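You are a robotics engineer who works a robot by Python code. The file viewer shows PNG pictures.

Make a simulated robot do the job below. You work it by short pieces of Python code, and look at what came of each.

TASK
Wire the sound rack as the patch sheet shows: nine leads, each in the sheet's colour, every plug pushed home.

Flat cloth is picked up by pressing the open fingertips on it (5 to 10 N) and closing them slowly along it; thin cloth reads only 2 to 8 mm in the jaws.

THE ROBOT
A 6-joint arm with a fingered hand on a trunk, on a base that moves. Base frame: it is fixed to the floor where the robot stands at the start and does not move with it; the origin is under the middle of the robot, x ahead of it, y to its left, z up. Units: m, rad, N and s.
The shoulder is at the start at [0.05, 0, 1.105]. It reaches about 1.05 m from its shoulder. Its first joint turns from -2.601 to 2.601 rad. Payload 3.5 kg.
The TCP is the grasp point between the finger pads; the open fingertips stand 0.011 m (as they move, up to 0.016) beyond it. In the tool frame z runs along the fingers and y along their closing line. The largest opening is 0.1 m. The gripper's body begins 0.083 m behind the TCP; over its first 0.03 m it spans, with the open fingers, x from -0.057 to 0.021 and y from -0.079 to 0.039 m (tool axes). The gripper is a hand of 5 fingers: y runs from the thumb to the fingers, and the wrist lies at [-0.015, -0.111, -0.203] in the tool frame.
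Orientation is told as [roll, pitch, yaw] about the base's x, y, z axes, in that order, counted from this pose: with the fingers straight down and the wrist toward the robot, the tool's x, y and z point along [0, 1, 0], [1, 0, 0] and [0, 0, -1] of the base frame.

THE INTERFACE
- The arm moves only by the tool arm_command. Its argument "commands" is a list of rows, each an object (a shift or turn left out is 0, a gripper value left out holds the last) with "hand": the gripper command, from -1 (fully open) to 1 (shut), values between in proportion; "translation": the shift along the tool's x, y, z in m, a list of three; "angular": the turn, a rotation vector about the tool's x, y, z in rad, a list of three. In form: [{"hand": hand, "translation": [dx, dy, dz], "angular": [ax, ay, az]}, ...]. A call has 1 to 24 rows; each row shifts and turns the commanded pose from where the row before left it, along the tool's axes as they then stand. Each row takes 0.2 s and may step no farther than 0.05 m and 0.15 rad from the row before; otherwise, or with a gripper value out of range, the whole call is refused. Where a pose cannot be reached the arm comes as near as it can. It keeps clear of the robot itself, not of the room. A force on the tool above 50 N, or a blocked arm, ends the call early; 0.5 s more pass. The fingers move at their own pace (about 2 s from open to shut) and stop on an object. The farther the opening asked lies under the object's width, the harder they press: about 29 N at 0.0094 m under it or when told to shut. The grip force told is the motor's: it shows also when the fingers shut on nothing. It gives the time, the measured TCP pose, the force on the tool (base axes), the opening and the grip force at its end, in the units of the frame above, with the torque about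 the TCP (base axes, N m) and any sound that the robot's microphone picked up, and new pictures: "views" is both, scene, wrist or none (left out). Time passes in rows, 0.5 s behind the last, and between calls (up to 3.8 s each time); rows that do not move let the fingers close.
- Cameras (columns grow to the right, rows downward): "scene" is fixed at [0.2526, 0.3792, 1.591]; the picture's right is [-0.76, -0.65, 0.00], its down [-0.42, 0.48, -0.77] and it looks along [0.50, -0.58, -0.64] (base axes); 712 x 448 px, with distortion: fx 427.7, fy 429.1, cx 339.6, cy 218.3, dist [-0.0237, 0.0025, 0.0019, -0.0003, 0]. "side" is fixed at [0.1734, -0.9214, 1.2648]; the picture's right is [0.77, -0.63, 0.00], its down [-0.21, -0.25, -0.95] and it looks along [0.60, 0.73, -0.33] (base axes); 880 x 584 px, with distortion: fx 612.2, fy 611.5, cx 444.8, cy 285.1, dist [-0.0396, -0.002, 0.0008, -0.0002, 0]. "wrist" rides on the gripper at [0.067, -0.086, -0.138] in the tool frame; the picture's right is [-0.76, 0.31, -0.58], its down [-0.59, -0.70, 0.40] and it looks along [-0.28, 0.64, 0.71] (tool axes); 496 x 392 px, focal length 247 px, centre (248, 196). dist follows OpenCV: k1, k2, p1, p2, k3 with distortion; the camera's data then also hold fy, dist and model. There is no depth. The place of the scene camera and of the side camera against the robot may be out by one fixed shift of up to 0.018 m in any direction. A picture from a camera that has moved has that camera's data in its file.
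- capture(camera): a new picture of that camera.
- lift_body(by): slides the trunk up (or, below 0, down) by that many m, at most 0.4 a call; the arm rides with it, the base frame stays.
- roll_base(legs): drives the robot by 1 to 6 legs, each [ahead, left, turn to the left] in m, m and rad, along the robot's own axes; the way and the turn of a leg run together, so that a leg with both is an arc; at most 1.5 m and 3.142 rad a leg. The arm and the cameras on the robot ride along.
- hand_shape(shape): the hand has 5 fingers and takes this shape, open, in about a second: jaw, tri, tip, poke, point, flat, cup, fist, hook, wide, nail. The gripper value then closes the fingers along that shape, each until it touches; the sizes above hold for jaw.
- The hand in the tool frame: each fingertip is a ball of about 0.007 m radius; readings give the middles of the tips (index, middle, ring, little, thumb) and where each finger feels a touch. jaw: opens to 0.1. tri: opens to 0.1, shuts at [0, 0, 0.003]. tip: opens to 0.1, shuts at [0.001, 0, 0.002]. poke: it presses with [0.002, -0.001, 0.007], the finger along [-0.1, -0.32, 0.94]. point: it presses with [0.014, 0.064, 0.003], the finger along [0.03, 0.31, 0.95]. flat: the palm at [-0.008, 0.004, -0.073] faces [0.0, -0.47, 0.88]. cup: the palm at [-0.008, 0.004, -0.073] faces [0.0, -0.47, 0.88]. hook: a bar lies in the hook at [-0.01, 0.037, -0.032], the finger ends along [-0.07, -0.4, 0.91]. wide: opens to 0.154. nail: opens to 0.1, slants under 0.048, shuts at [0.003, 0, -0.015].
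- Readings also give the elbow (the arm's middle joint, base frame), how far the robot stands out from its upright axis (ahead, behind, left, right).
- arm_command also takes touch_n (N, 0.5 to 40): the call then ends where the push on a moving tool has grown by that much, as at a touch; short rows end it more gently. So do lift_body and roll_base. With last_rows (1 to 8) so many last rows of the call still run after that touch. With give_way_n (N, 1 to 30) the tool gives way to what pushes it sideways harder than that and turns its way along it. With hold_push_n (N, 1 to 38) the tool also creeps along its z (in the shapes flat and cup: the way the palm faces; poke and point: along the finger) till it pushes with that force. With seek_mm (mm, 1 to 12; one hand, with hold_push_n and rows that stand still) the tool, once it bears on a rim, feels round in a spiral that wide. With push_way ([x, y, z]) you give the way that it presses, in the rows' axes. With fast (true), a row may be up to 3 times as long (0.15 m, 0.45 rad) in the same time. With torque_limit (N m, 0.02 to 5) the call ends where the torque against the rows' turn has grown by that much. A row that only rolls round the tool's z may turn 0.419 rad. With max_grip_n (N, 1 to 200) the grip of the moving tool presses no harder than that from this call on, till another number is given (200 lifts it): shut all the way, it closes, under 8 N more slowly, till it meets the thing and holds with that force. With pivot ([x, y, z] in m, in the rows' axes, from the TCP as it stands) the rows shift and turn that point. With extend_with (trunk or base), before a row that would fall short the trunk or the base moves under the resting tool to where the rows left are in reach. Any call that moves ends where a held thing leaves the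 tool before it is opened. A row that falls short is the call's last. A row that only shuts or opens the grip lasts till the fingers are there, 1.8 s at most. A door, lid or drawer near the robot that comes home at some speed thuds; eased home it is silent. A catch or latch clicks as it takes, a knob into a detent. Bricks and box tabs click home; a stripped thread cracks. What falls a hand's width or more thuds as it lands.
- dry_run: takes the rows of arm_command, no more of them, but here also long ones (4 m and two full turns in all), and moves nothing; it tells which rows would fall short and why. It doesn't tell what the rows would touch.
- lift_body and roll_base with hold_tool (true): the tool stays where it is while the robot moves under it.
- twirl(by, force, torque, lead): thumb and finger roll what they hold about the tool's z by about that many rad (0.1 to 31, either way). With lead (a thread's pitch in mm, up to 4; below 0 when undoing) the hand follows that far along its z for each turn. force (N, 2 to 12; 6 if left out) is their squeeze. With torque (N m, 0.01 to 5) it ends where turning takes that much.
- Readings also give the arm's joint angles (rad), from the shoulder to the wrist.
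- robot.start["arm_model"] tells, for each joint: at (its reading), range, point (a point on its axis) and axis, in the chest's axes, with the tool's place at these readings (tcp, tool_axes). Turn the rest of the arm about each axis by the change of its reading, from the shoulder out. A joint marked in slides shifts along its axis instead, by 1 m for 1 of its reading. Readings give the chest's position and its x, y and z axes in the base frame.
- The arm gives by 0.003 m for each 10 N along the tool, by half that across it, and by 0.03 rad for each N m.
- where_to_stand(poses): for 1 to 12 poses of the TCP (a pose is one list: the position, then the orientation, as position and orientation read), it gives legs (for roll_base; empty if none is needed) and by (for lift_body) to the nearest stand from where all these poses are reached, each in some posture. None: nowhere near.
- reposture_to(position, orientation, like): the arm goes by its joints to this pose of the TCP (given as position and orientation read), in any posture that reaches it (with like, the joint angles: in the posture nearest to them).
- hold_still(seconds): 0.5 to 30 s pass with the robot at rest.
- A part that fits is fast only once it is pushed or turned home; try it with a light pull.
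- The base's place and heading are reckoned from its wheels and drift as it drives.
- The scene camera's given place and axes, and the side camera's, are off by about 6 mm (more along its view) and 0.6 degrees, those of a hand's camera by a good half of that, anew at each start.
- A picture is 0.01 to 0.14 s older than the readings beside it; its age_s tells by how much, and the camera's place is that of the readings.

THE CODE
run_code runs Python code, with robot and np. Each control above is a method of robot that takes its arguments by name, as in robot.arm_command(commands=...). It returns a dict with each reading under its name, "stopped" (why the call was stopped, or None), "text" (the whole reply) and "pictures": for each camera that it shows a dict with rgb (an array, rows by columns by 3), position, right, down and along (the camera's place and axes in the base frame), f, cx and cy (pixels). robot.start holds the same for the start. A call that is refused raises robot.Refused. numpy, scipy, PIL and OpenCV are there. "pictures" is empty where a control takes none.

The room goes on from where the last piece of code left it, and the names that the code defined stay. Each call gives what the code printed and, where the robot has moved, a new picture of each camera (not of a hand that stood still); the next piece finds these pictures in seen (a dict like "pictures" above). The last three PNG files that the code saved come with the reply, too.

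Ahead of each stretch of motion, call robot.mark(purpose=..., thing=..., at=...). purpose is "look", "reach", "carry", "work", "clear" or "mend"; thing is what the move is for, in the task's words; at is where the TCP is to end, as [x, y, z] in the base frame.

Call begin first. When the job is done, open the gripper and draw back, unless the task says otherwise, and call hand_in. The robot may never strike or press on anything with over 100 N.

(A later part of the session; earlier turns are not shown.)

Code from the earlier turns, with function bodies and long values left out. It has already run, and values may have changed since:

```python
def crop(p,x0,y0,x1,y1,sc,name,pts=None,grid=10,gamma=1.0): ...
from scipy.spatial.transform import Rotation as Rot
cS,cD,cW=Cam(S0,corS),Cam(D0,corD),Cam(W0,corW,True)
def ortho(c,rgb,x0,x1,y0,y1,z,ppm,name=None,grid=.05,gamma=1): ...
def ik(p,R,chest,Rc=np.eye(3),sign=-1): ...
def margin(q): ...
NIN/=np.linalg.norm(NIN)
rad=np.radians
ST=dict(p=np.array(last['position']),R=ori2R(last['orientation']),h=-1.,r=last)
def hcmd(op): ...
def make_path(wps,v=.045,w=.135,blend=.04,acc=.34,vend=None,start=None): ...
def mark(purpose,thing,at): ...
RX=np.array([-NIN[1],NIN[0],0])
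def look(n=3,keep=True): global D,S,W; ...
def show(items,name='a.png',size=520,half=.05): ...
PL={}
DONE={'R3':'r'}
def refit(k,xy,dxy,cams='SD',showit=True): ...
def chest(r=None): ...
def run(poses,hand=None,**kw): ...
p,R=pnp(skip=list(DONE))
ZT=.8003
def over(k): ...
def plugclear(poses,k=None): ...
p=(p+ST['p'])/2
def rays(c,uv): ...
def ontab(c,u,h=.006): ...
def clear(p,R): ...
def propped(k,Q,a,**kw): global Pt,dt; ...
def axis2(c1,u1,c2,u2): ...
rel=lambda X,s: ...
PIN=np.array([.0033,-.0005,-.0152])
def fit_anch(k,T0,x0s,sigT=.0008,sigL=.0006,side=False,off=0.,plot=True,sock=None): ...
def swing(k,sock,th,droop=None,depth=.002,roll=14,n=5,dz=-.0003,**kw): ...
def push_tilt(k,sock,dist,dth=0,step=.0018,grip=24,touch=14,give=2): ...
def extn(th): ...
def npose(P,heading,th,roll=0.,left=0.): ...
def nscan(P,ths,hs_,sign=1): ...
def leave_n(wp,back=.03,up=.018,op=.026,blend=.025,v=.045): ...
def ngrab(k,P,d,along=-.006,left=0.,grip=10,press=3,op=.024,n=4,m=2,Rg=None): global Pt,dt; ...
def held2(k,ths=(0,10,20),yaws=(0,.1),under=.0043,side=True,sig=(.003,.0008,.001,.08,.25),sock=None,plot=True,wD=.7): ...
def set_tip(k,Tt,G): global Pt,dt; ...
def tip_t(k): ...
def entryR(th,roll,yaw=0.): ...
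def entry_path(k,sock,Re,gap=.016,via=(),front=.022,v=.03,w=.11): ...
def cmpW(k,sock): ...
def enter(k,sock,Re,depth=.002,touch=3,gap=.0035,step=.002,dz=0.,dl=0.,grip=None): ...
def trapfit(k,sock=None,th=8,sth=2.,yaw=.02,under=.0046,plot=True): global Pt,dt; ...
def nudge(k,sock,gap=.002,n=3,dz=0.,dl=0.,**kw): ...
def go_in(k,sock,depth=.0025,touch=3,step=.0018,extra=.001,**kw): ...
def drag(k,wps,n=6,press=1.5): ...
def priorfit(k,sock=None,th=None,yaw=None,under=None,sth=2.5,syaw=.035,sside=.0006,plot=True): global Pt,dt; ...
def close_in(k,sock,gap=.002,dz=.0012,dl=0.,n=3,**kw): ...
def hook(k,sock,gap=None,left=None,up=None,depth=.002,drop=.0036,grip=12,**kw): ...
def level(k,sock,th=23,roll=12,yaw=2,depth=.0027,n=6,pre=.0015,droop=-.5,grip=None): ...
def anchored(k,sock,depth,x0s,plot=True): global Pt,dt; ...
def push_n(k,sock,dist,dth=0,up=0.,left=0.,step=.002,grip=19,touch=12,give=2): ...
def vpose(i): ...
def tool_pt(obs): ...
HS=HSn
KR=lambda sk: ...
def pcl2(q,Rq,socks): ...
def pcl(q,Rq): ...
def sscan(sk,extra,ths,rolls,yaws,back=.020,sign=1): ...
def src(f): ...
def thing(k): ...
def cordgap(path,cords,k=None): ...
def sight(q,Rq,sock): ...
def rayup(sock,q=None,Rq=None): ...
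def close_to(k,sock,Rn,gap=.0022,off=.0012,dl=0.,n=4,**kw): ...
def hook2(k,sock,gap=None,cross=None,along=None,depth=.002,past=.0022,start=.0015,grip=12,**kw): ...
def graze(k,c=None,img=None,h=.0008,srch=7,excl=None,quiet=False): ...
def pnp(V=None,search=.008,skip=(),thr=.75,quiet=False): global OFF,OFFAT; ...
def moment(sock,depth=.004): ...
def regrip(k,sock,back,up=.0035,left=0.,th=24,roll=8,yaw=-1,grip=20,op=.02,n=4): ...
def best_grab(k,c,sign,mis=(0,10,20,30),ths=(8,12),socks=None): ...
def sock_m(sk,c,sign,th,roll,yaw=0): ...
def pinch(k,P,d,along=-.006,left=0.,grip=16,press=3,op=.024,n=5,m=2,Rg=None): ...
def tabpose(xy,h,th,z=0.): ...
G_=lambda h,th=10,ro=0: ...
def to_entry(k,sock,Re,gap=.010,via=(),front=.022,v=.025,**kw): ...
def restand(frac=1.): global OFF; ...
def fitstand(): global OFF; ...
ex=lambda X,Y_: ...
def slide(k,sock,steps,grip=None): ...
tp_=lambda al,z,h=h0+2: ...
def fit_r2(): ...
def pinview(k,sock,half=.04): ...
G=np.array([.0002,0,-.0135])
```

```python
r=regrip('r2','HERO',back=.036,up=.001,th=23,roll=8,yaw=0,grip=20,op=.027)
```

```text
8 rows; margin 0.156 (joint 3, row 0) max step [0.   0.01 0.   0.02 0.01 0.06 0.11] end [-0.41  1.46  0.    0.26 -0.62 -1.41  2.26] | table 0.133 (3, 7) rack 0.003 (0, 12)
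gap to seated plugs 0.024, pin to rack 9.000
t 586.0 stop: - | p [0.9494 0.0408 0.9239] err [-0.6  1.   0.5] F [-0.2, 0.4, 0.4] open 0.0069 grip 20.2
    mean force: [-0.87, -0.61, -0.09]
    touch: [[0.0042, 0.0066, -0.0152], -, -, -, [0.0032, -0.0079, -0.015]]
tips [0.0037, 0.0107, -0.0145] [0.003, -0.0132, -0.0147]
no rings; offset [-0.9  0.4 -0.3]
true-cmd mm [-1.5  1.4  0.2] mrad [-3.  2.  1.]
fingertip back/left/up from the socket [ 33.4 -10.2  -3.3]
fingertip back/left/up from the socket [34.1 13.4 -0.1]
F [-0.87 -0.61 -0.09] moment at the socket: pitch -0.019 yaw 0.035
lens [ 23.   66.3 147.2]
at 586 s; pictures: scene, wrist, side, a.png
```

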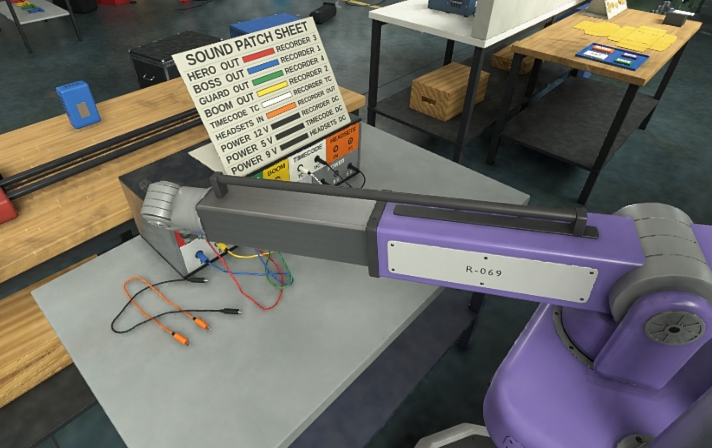

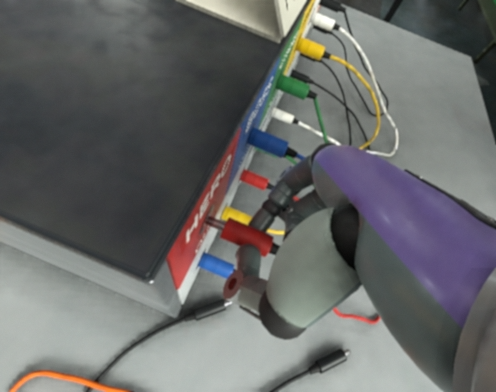

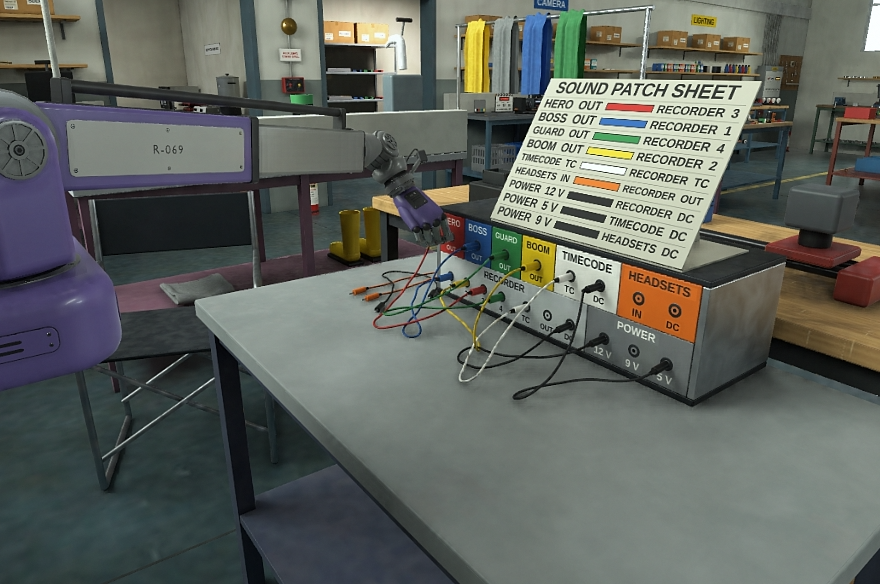

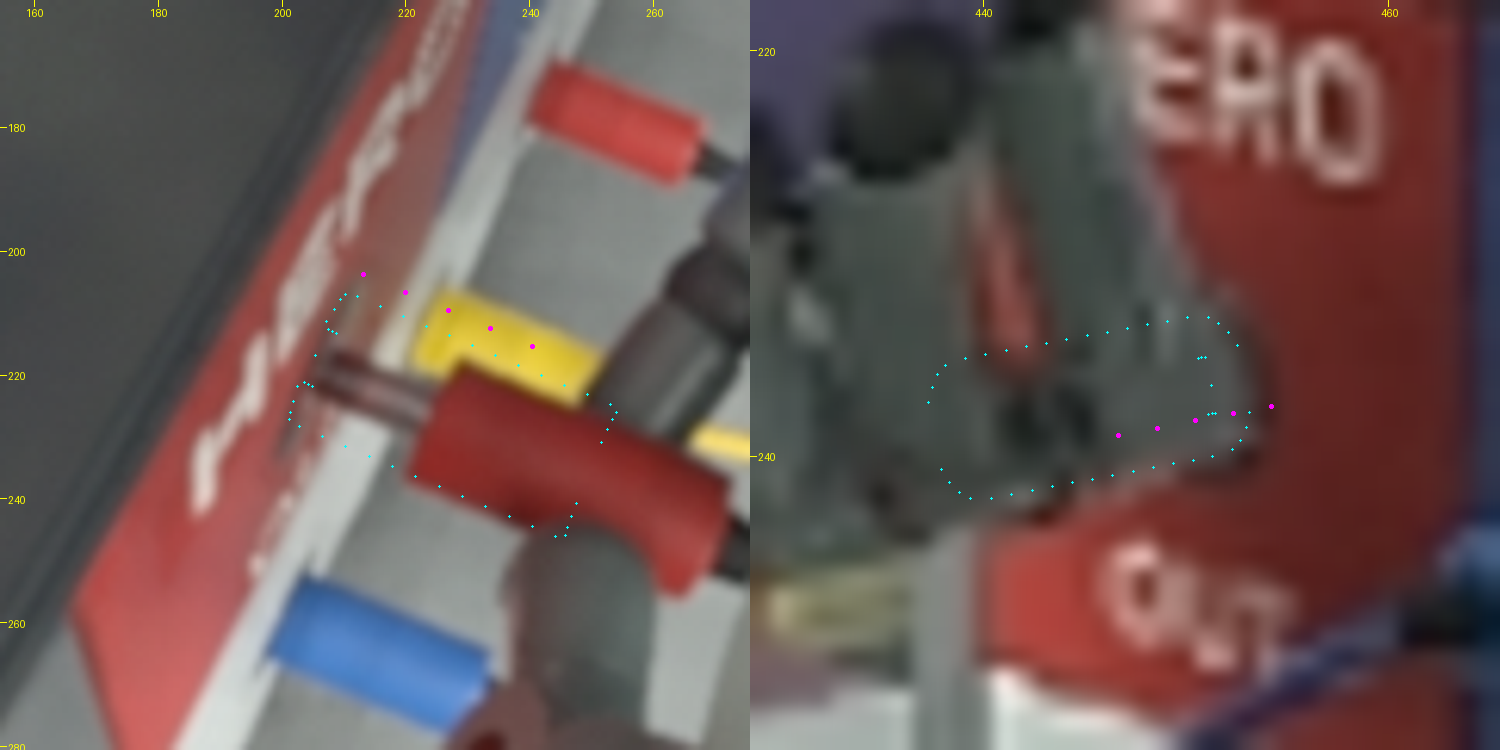

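```python
r=push_n('r2','HERO',.0205,dth=2,left=-.0004,up=-.0005,touch=20,grip=22,give=1.5)
print(r['text'][-400:] if 'heard' in r['text'] else 'no sound');moment('HERO')
```

```text
1 rows; margin 0.286 (joint 3, row 0) max step [0.01 0.01 0.   0.01 0.02 0.04 0.02] end [-0.4   1.46  0.    0.27 -0.64 -1.38  2.28] | table 0.131 (0, 7) rack 0.004 (0, 0)
t 588.6 stop: - | p [0.9646 0.039  0.9255] err [-6.2  0.6  2.6] F [-15.9, 0.5, 0.6] open 0.007 grip 22.2
    touch: [[0.0044, 0.007, -0.015], -, -, -, [0.0011, -0.0076, -0.0157]]
    heard: snap
tips [0.0037, 0.0107, -0.0145] [0.0012, -0.0112, -0.0154] [-0.01, -0.26, -0.06]
no rings; offset [-0.9  0.4 -0.3]
true-cmd mm [-7.1  1.   2.3] mrad [ 0. -0. -3.]
fingertip back/left/up from the socket [ 18.7 -11.4  -1.8]
fingertip back/left/up from the socket [21.3 10.4  1. ]
lens [ 13.5  64.7 149.2] theta 25.0
457, 0.0, 0.271, -0.642, -1.382, 2.283]
elbow: [0.7749, 0.0969, 1.1301]
joints allow a turn about the tool's z of: [0.873, -1.571]
trunk travel left (down, up): [-0.697, 0.013]
robot x, y, heading: [0.1249, -0.159, -0.003]
stands out: [0.849, 0.329, 0.357, 0.31]
chest position: [0.1281, -0.1571, 1.202]
chest axes: [[1.0, -0.0002, 0.0003], [0.0002, 1.0, -0.0014], [-0.0003, 0.0014, 1.0]]
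heard: snap
F [-15.9   0.5   0.6] moment at the socket: pitch -0.012 yaw -0.035
at 589 s; pictures: scene, wrist, side, a.png
```

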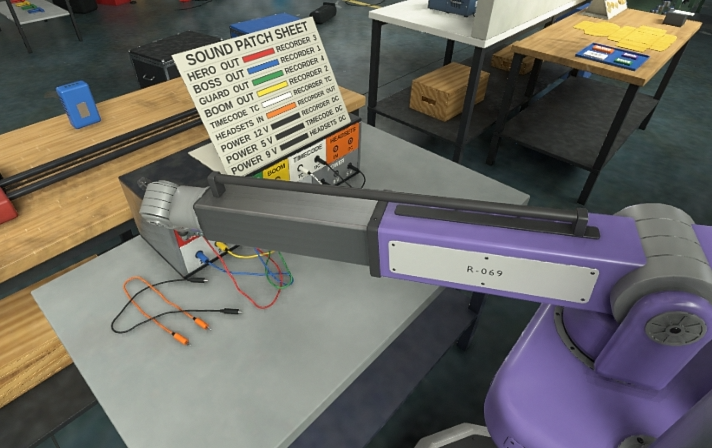

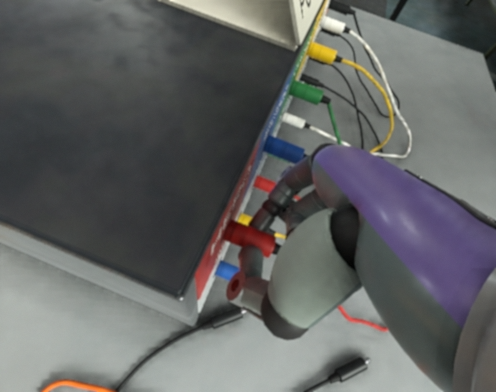

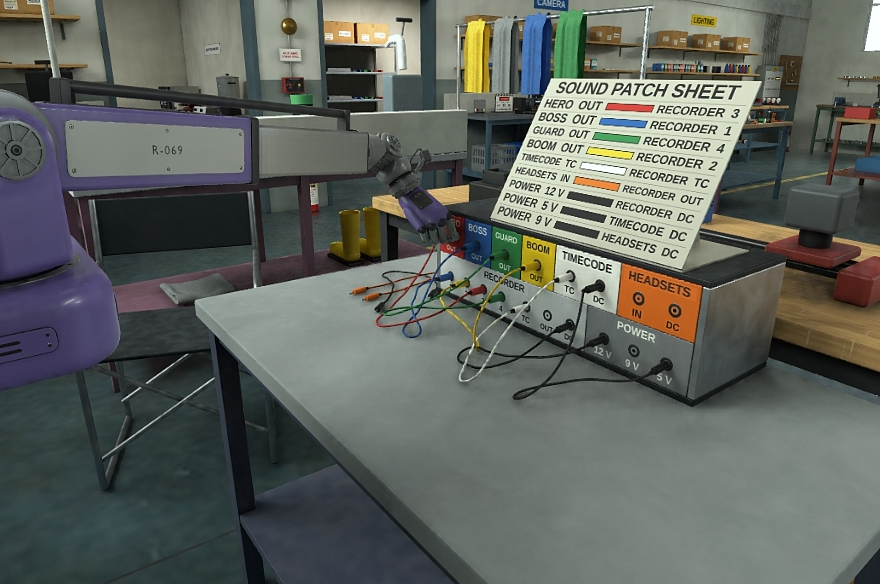

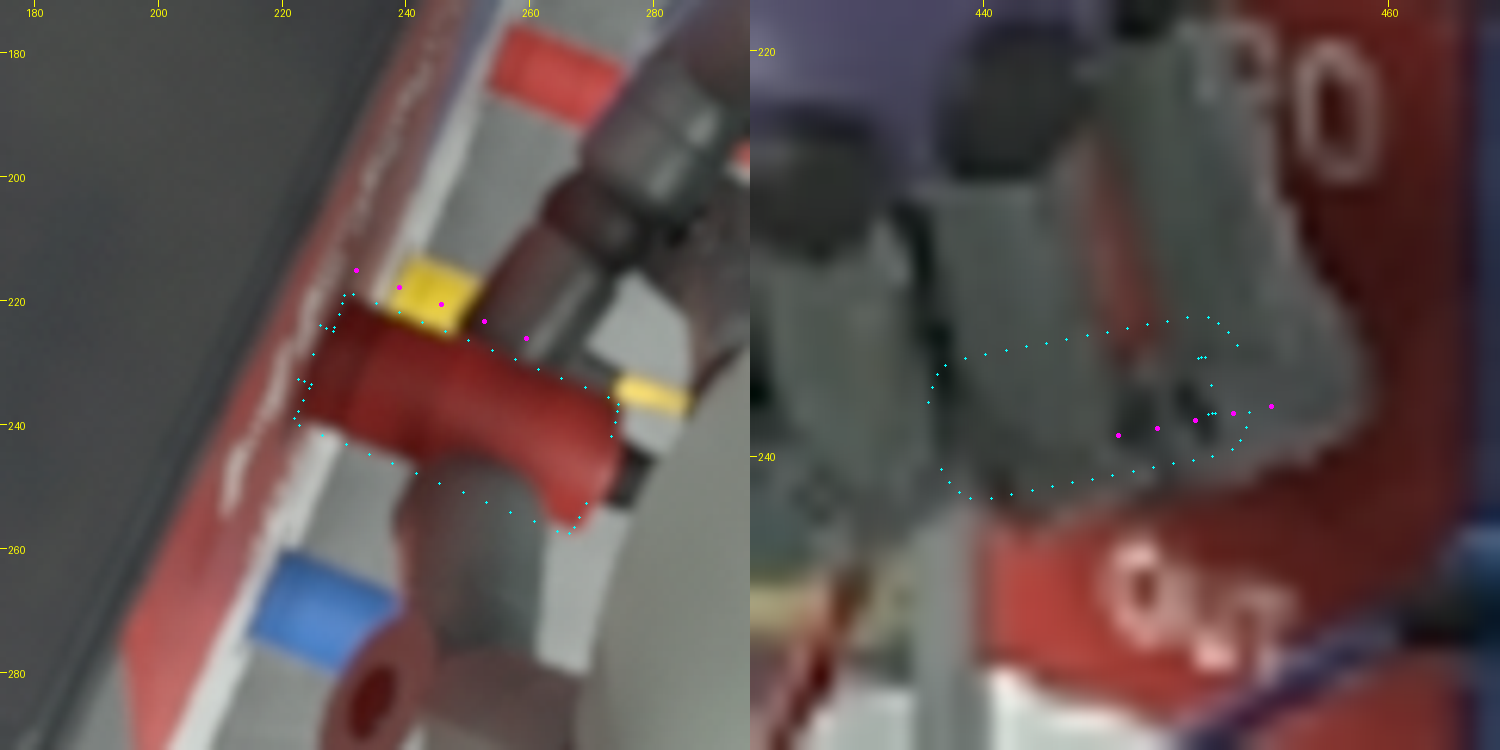

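```python
DONE['HERO']='r'
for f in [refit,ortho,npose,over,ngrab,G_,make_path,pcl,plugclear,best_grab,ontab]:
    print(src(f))
print({k:PL[k] for k in PL if k[0] in 'Ao'})
```

```text
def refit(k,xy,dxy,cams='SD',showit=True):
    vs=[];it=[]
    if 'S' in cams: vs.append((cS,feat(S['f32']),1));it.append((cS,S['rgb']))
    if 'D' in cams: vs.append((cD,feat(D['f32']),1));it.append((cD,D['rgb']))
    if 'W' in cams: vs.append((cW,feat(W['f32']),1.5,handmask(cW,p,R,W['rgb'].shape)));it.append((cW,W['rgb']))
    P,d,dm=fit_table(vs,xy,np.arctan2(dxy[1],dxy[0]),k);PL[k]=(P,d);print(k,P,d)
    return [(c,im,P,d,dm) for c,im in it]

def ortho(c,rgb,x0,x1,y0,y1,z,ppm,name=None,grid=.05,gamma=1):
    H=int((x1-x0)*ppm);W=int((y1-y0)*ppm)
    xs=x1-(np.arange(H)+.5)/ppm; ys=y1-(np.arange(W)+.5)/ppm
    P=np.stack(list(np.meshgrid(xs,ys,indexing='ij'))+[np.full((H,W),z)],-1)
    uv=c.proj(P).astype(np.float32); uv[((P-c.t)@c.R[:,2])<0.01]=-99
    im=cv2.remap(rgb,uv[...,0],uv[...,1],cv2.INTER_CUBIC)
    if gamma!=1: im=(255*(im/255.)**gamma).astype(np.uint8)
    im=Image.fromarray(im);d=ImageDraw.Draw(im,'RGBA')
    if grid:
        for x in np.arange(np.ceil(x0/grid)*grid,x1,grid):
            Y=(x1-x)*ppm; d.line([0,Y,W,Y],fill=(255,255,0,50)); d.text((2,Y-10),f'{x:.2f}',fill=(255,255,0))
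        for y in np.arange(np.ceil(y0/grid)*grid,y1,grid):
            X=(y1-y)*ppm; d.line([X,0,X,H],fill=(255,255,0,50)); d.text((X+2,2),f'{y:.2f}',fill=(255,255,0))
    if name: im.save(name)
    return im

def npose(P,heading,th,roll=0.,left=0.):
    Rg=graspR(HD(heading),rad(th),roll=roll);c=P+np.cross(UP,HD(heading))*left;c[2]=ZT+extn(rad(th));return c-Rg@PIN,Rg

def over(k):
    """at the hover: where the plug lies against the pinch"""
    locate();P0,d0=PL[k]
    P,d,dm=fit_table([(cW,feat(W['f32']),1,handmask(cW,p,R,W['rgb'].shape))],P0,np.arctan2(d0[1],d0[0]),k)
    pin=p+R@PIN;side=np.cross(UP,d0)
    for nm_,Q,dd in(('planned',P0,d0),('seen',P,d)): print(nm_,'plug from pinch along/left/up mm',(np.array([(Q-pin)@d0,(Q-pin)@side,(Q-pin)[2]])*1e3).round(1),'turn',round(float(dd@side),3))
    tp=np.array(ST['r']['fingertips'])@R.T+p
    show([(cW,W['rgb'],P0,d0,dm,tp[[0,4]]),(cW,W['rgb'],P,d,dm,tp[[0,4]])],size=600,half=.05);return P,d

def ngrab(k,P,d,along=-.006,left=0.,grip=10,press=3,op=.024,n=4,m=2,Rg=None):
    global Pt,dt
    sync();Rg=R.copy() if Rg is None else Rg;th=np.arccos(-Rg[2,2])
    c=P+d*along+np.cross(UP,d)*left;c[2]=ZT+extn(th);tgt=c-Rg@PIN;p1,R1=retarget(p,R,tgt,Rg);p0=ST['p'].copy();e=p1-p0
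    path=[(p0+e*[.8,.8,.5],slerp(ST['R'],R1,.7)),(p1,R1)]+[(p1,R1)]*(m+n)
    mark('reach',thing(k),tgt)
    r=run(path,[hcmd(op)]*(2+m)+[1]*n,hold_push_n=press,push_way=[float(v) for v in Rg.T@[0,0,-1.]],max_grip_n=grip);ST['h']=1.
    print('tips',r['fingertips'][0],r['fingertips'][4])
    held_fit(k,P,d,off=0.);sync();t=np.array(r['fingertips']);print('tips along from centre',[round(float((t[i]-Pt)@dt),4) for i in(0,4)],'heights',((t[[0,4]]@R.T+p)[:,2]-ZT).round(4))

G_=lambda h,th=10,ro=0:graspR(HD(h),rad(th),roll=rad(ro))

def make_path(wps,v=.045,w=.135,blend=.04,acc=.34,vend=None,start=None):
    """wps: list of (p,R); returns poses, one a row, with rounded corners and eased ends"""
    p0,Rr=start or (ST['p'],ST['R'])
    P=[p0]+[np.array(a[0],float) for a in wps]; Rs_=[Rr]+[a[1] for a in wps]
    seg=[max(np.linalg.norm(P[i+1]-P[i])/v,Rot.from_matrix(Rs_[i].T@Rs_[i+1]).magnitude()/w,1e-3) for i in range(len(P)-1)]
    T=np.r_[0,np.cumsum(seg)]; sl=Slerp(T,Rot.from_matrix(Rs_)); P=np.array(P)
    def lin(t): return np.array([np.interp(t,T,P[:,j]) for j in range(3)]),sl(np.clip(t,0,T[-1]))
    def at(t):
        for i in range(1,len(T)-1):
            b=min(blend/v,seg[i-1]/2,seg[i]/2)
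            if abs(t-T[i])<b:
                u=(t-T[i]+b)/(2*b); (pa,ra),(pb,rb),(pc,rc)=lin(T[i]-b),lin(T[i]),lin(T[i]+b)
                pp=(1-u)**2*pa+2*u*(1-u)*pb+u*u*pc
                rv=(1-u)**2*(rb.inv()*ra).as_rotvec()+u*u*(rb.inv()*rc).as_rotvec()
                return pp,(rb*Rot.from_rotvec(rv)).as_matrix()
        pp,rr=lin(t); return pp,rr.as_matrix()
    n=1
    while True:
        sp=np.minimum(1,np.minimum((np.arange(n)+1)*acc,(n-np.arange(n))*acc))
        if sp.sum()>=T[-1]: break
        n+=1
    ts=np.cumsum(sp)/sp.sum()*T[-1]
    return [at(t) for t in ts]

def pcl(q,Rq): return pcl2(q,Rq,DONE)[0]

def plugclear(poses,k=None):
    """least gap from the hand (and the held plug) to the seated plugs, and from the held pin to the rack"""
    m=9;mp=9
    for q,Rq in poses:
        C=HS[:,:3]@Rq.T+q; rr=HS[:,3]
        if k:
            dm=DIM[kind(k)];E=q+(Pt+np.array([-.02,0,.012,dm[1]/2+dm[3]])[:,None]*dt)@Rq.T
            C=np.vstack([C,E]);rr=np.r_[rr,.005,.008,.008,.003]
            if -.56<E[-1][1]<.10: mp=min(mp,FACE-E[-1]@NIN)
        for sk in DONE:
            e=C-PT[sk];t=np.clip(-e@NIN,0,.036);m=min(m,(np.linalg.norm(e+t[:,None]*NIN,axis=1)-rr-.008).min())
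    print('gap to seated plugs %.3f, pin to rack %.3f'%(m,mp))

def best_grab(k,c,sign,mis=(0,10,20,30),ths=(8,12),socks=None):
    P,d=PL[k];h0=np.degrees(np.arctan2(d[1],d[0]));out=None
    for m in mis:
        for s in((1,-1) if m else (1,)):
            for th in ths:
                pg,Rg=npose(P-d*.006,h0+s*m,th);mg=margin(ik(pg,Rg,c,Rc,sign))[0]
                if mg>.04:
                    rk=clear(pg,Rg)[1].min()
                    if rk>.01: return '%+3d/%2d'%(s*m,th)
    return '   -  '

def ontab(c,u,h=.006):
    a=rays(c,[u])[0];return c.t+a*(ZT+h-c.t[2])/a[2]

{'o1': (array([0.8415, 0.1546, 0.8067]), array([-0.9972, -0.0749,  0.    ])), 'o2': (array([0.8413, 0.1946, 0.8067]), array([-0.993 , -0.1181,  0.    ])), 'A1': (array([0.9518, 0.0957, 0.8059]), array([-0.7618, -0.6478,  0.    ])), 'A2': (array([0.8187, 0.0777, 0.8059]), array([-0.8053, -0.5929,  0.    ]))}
at 589 s; pictures: none, as the robot has not moved
```

```python
robot.capture(camera='scene');robot.capture(camera='side');look()
it=[]
it+=refit('A2',PL['A2'][0],PL['A2'][1],'SW')
it+=refit('A1',PL['A1'][0],PL['A1'][1],'SW')
it+=refit('o1',PL['o1'][0],PL['o1'][1],'S')
it+=refit('o2',PL['o2'][0],PL['o2'][1],'S')
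show(it,size=420)
ortho(cS,S['rgb'],.62,1.12,-.15,.38,ZT+.003,2000,'b.png')
```

```text
A2 [0.8177 0.0783 0.8059] [-0.7992 -0.6011  0.    ]
A1 [0.9599 0.0795 0.8059] [-0.61   -0.7924  0.    ]
o1 [0.85   0.1534 0.8067] [-0.9901 -0.14    0.    ]
o2 [0.8418 0.1939 0.8067] [-0.9922 -0.1245  0.    ]
at 589 s; pictures: a.png, b.png
```

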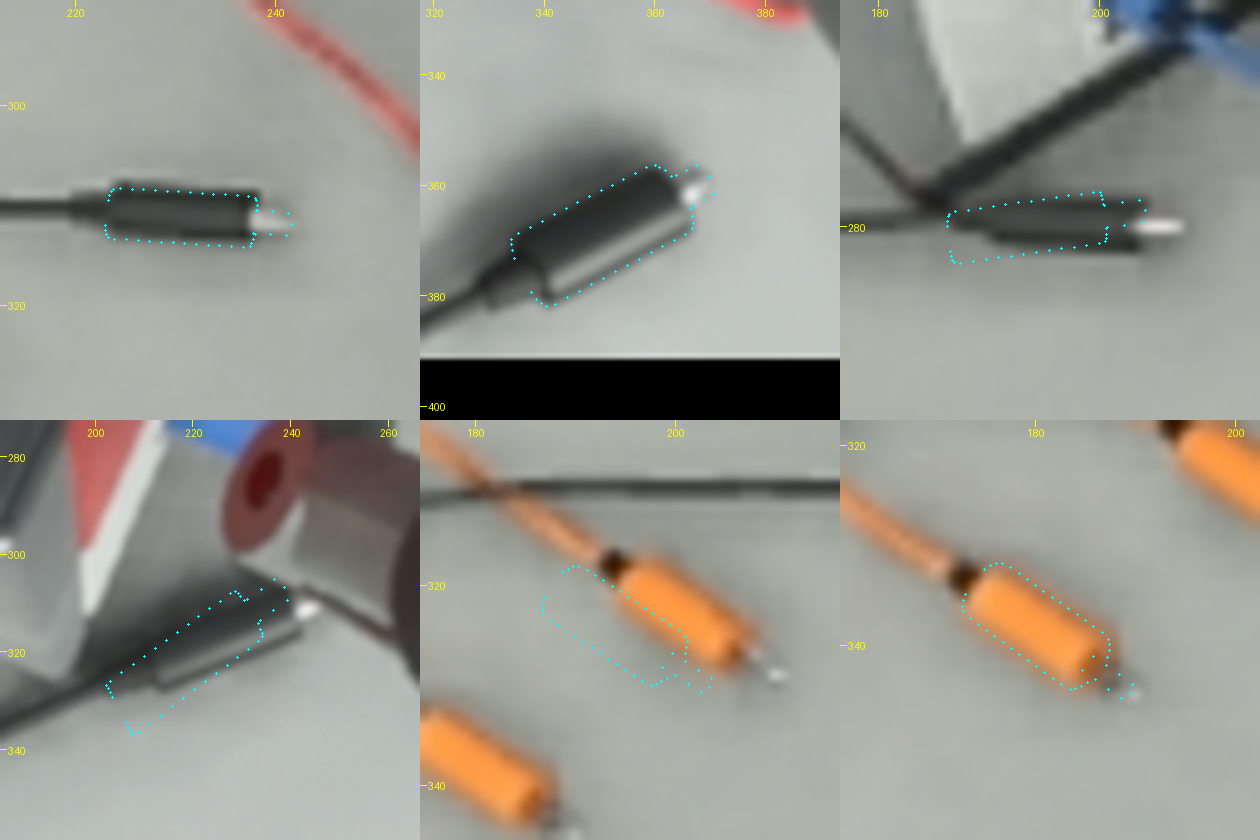

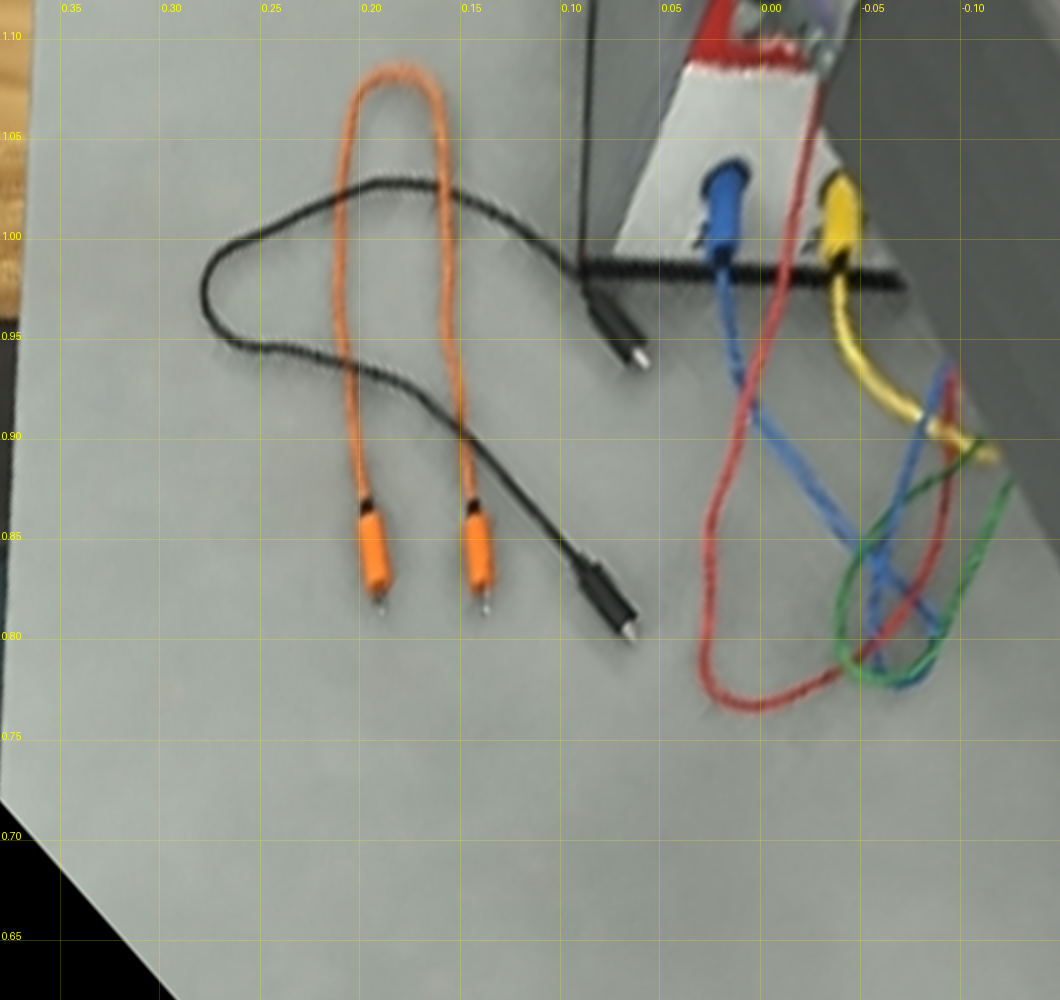

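```python
it=refit('o1',np.array([.843,.14]),np.array([-1,-.08]),'S')+refit('A1',np.array([.957,.073]),np.array([-.8,-.6]),'SW')
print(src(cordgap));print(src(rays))
crop(D,340,210,500,350,7,'a.png',gamma=.8)
crop(S,170,210,310,330,8,'b.png',gamma=.8)
```

```text
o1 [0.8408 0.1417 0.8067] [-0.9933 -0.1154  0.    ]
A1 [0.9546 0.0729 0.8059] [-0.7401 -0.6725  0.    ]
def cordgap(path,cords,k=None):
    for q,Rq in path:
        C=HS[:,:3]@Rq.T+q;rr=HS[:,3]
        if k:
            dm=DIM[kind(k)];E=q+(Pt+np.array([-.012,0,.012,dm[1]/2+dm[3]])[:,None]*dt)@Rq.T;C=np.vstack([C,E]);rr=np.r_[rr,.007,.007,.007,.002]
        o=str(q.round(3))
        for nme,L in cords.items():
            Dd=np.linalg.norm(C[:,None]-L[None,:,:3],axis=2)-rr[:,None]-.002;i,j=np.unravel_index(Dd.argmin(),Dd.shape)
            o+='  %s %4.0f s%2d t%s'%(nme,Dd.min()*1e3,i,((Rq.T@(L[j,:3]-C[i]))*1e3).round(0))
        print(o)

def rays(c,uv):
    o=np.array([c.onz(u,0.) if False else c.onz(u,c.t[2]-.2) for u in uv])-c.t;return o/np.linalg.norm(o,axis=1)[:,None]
at 589 s; pictures: a.png, b.png
```

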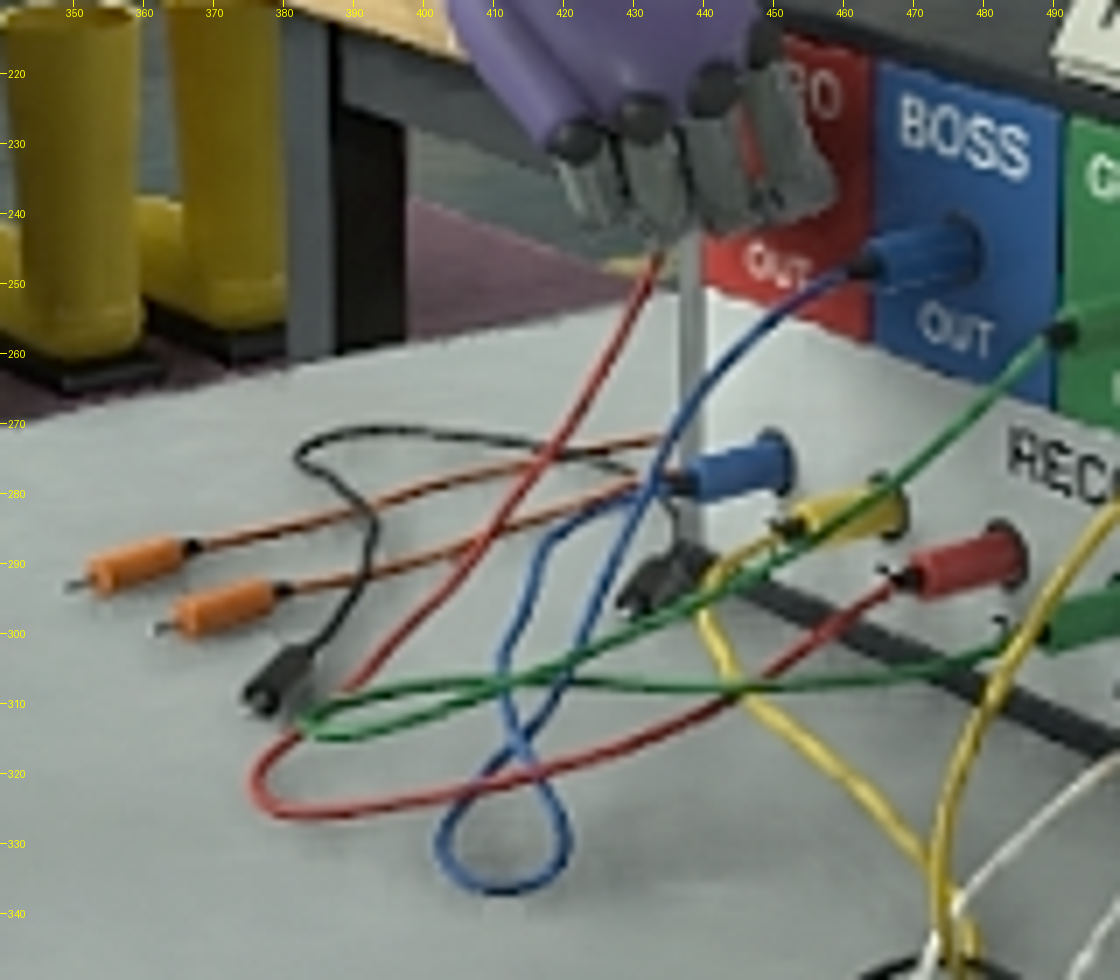

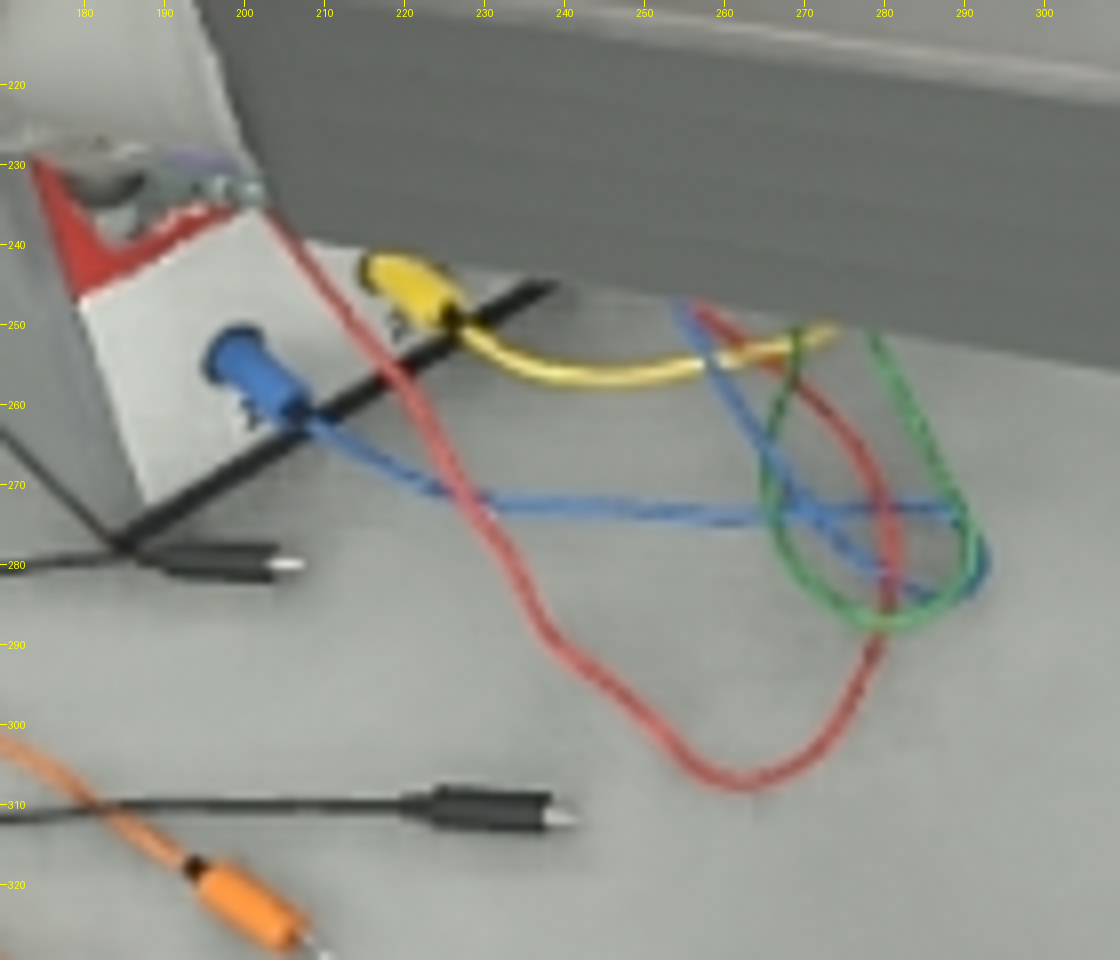

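```python
def dens(pts,n=80):
    pts=np.array(pts,float);s=np.r_[0,np.cumsum(np.linalg.norm(np.diff(pts,axis=0),axis=1))];t=np.linspace(0,s[-1],n);return np.stack([np.interp(t,s,pts[:,j]) for j in range(pts.shape[1])],1)
def tri2(uS,uD,n=40):
    a=rays(cS,dens(uS,n));b=rays(cD,dens(uD,200));out=[]
    for u in a:
        w=cS.t-cD.t;B=b@u;d_=u@w;e_=b@w;s=(B*e_-d_)/(1-B*B);t=(e_-B*d_)/(1-B*B)
        P1=cS.t+s[:,None]*u;P2=cD.t+t[:,None]*b;dd=np.linalg.norm(P1-P2,axis=1);j=dd.argmin();out.append(np.r_[(P1[j]+P2[j])/2,dd[j]])
    return np.array(out)
red=tri2([(202,236),(219,256),(228,272),(238,289),(248,297),(257,305)],[(434,245),(424,265),(410,285),(400,297),(389,309),(379,317),(376,321)],16);print(red.round(3))
P,d=PL['A2']
for h in (186,195,205,215):
    pg,Rg=npose(P-d*.0065,h,10);print(h,margin(ik(pg,Rg,*chest(),-1)),clear(pg,Rg)[1].min().round(3),pcl(pg,Rg).round(3));cordgap([(pg,Rg)],{'red':dens(red[:,:3])})
```

```text
[[0.937 0.039 0.931 0.007]
 [0.93  0.037 0.925 0.   ]
 [0.921 0.035 0.915 0.   ]
 [0.912 0.033 0.905 0.   ]
 [0.903 0.032 0.895 0.   ]
 [0.894 0.031 0.885 0.   ]
 [0.885 0.032 0.876 0.   ]
 [0.875 0.033 0.865 0.   ]
 [0.866 0.034 0.856 0.   ]
 [0.856 0.035 0.846 0.   ]
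 [0.846 0.036 0.838 0.   ]
 [0.835 0.037 0.829 0.   ]
 [0.823 0.034 0.823 0.   ]
 [0.811 0.031 0.817 0.   ]
 [0.798 0.03  0.813 0.   ]
 [0.785 0.028 0.808 0.   ]]
186 (np.float64(0.31736985464661055), 3) 0.044 0.023
[0.823 0.083 0.793]  red   -3 s13 t[-6. -6.  7.]
195 (np.float64(0.23366216837394788), 3) 0.029 0.018
[0.823 0.083 0.793]  red   -4 s13 t[-1. -9.  5.]
205 (np.float64(0.14791526120314563), 3) 0.014 0.014
[0.823 0.083 0.793]  red   -1 s21 t[-25. -15.  18.]
215 (np.float64(0.07177496553588653), 3) 0.003 0.002
[0.823 0.083 0.793]  red   -2 s21 t[-12. -25.  17.]
at 589 s; pictures: none, as the robot has not moved
```

```python
P,d=PL['A2'];pg,Rg=npose(P-d*.0065,197,10)
wps=[(np.array([.875,.065,.95]),G_(40,14,4)),(np.array([.835,.095,.915]),G_(120,10)),(pg+[0,.008,.065],G_(185,10)),(pg+[0,0,.011],Rg)]
path=leave_n(wps,op=.025)
cordgap(path[3::2]+path[-1:],{'red':dens(red[:,:3])})
```

```text
30 rows; margin 0.231 (joint 3, row 29) max step [0.02 0.03 0.   0.02 0.12 0.08 0.21] end [-0.21  1.31  0.    0.29  0.63 -1.55 -1.7 ] | table 0.015 (29, 12) rack 0.021 (0, 0)
gap to seated plugs 0.018, pin to rack 9.000
[0.953 0.04  0.931]  red   12 s 0 t[-18.  -9.   8.]
[0.926 0.044 0.944]  red   21 s 0 t[ 2. -3. 31.]
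[0.906 0.052 0.946]  red   32 s 0 t[11. 13. 38.]
[0.886 0.06  0.949]  red   46 s 0 t[14. 35. 42.]
[0.872 0.068 0.947]  red   50 s 3 t[17. 25. 53.]
[0.864 0.073 0.94 ]  red   46 s 3 t[-1. 38. 43.]
[0.856 0.079 0.934]  red   48 s 3 t[-25.  42.  33.]
[0.849 0.085 0.927]  red   53 s 6 t[-37.  45.  27.]
[0.841 0.091 0.92 ]  red   54 s 7 t[-46.  36.  29.]
[0.834 0.095 0.912]  red   51 s 8 t[-48.  24.  28.]
[0.832 0.094 0.898]  red   45 s 8 t[-52.  -2.  16.]
[0.829 0.093 0.885]  red   48 s 8 t[-48. -30.   8.]
[0.826 0.092 0.871]  red   49 s25 t[-45. -30.  23.]
[0.823 0.09  0.853]  red   32 s12 t[-27. -24.  27.]
[0.823 0.084 0.813]  red    4 s12 t[  1. -17.   4.]
[0.823 0.083 0.804]  red    2 s13 t[ -7. -12.   8.]
at 589 s; pictures: none, as the robot has not moved
```

```python
h=hcmd(.025)
mark('clear','red lead',path[3][0]);run(path[:3],[1.,h,h],max_grip_n=14)
mark('reach',thing('A2'),path[-1][0]);run(path[3:],h)
robot.capture(camera='wrist');P,d=over('A2')
```

```text
t 589.9 stop: - | p [0.9624 0.0391 0.9275] err [-0.3 -0.4  2.3] F [0.2, -0.1, -0.8] open 0.0261 grip 0.0
t 593.4 stop: - | p [0.8478 0.0853 0.9285] err [-0.8  0.5  1.7] F [0.0, -0.6, -0.3] open 0.0253 grip 0.1
t 596.9 stop: - | p [0.8225 0.0833 0.8067] err [-0.8  0.4  2.4] F [-1.0, 0.3, -1.0] open 0.0253 grip 0.0
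no rings; offset [0. 0. 0.]
true-cmd mm [-0.8  0.4  2.4] mrad [ 1. -2. -0.]
planned plug from pinch along/left/up mm [  6.1   0.8 -16.3] turn 0.0
seen plug from pinch along/left/up mm [  5.    1.  -16.3] turn 0.024
at 597 s; pictures: scene, wrist, side, a.png
```

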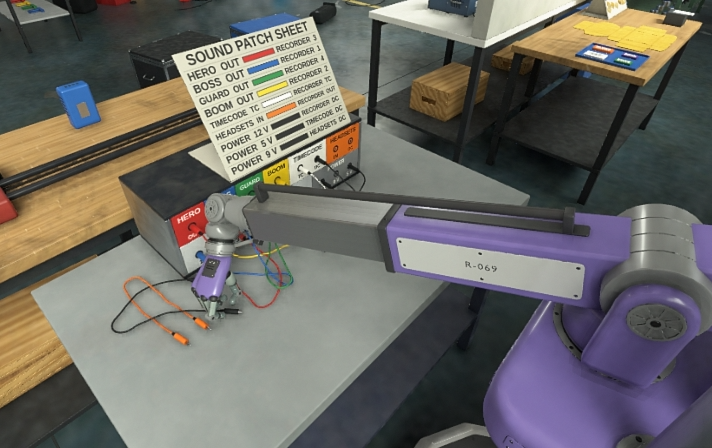

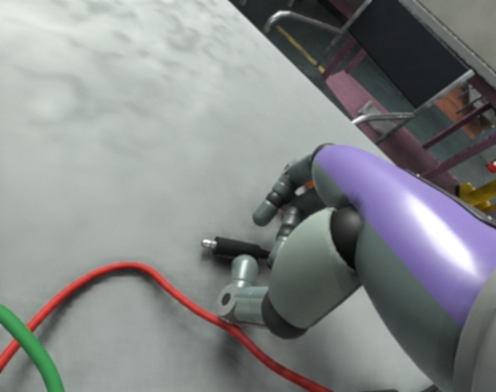

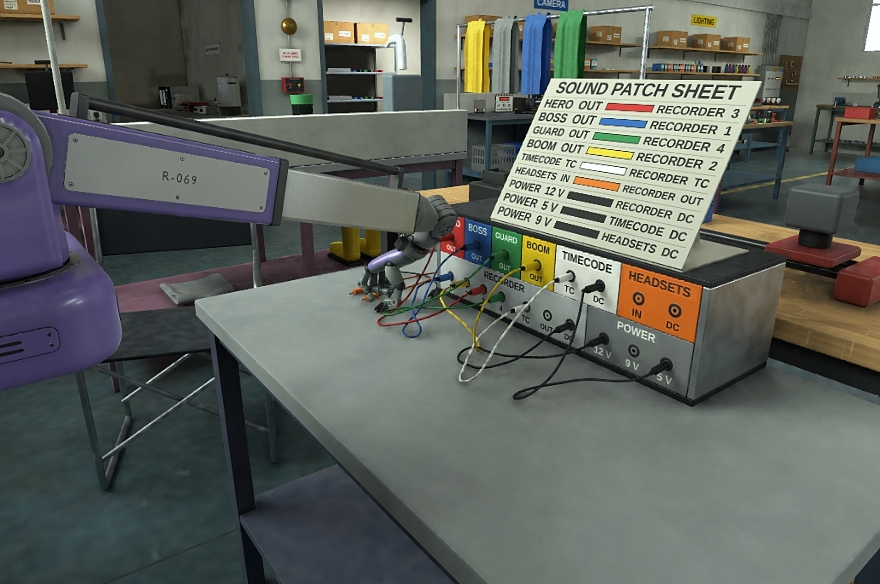

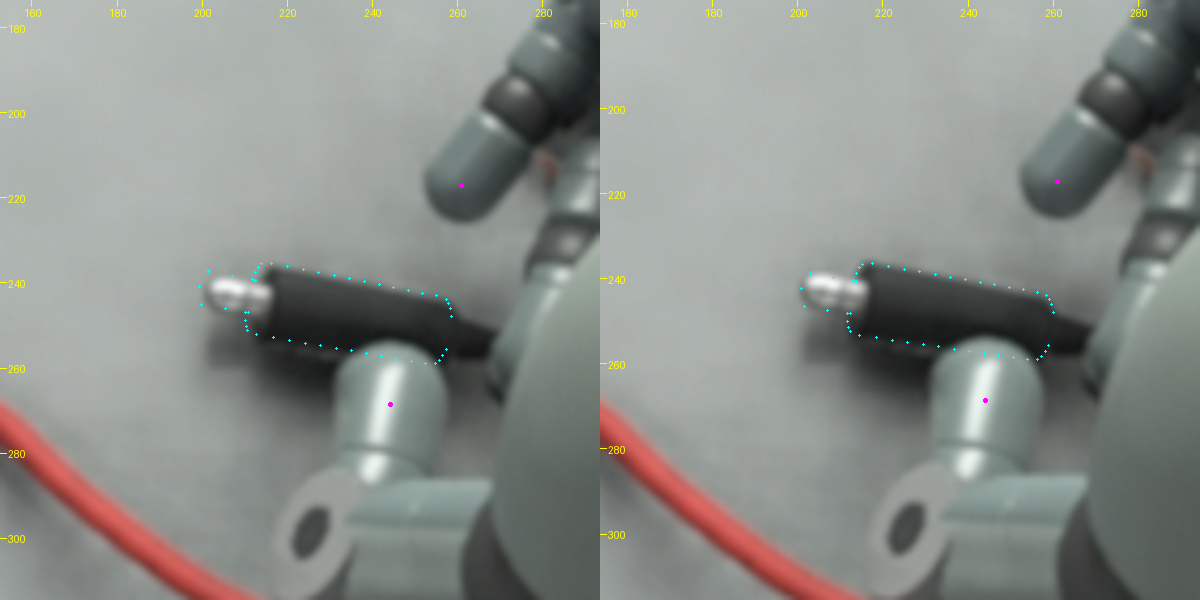

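```python
ngrab('A2',P,d,along=-.006,grip=16,op=.025,n=5)
```

```text
t 599.3 stop: - | p [0.8233 0.0819 0.7921] err [-0.5 -1.3 -1.2] F [0.0, -0.1, 2.8] open 0.0059 grip 15.5
    mean force: [0.13, -0.61, 3.64]
    touch: [[0.0055, 0.0049, -0.0143], -, -, -, [0.003, -0.0088, -0.0119]]
tips [0.0048, 0.0079, -0.0168] [0.0027, -0.0114, -0.0154]
no rings; offset [0. 0. 0.]
true-cmd mm [-0.5 -1.3 -1.2] mrad [ 1. -2. -0.]
in hand [ 0.0107 -0.0004 -0.0122] [ 0.8859 -0.4382  0.1521] under the tips by 2.7 mm
tips along from centre [-0.0096, -0.0028] heights [0.0092 0.0074]
at 599 s; pictures: scene, wrist, side, a.png
```

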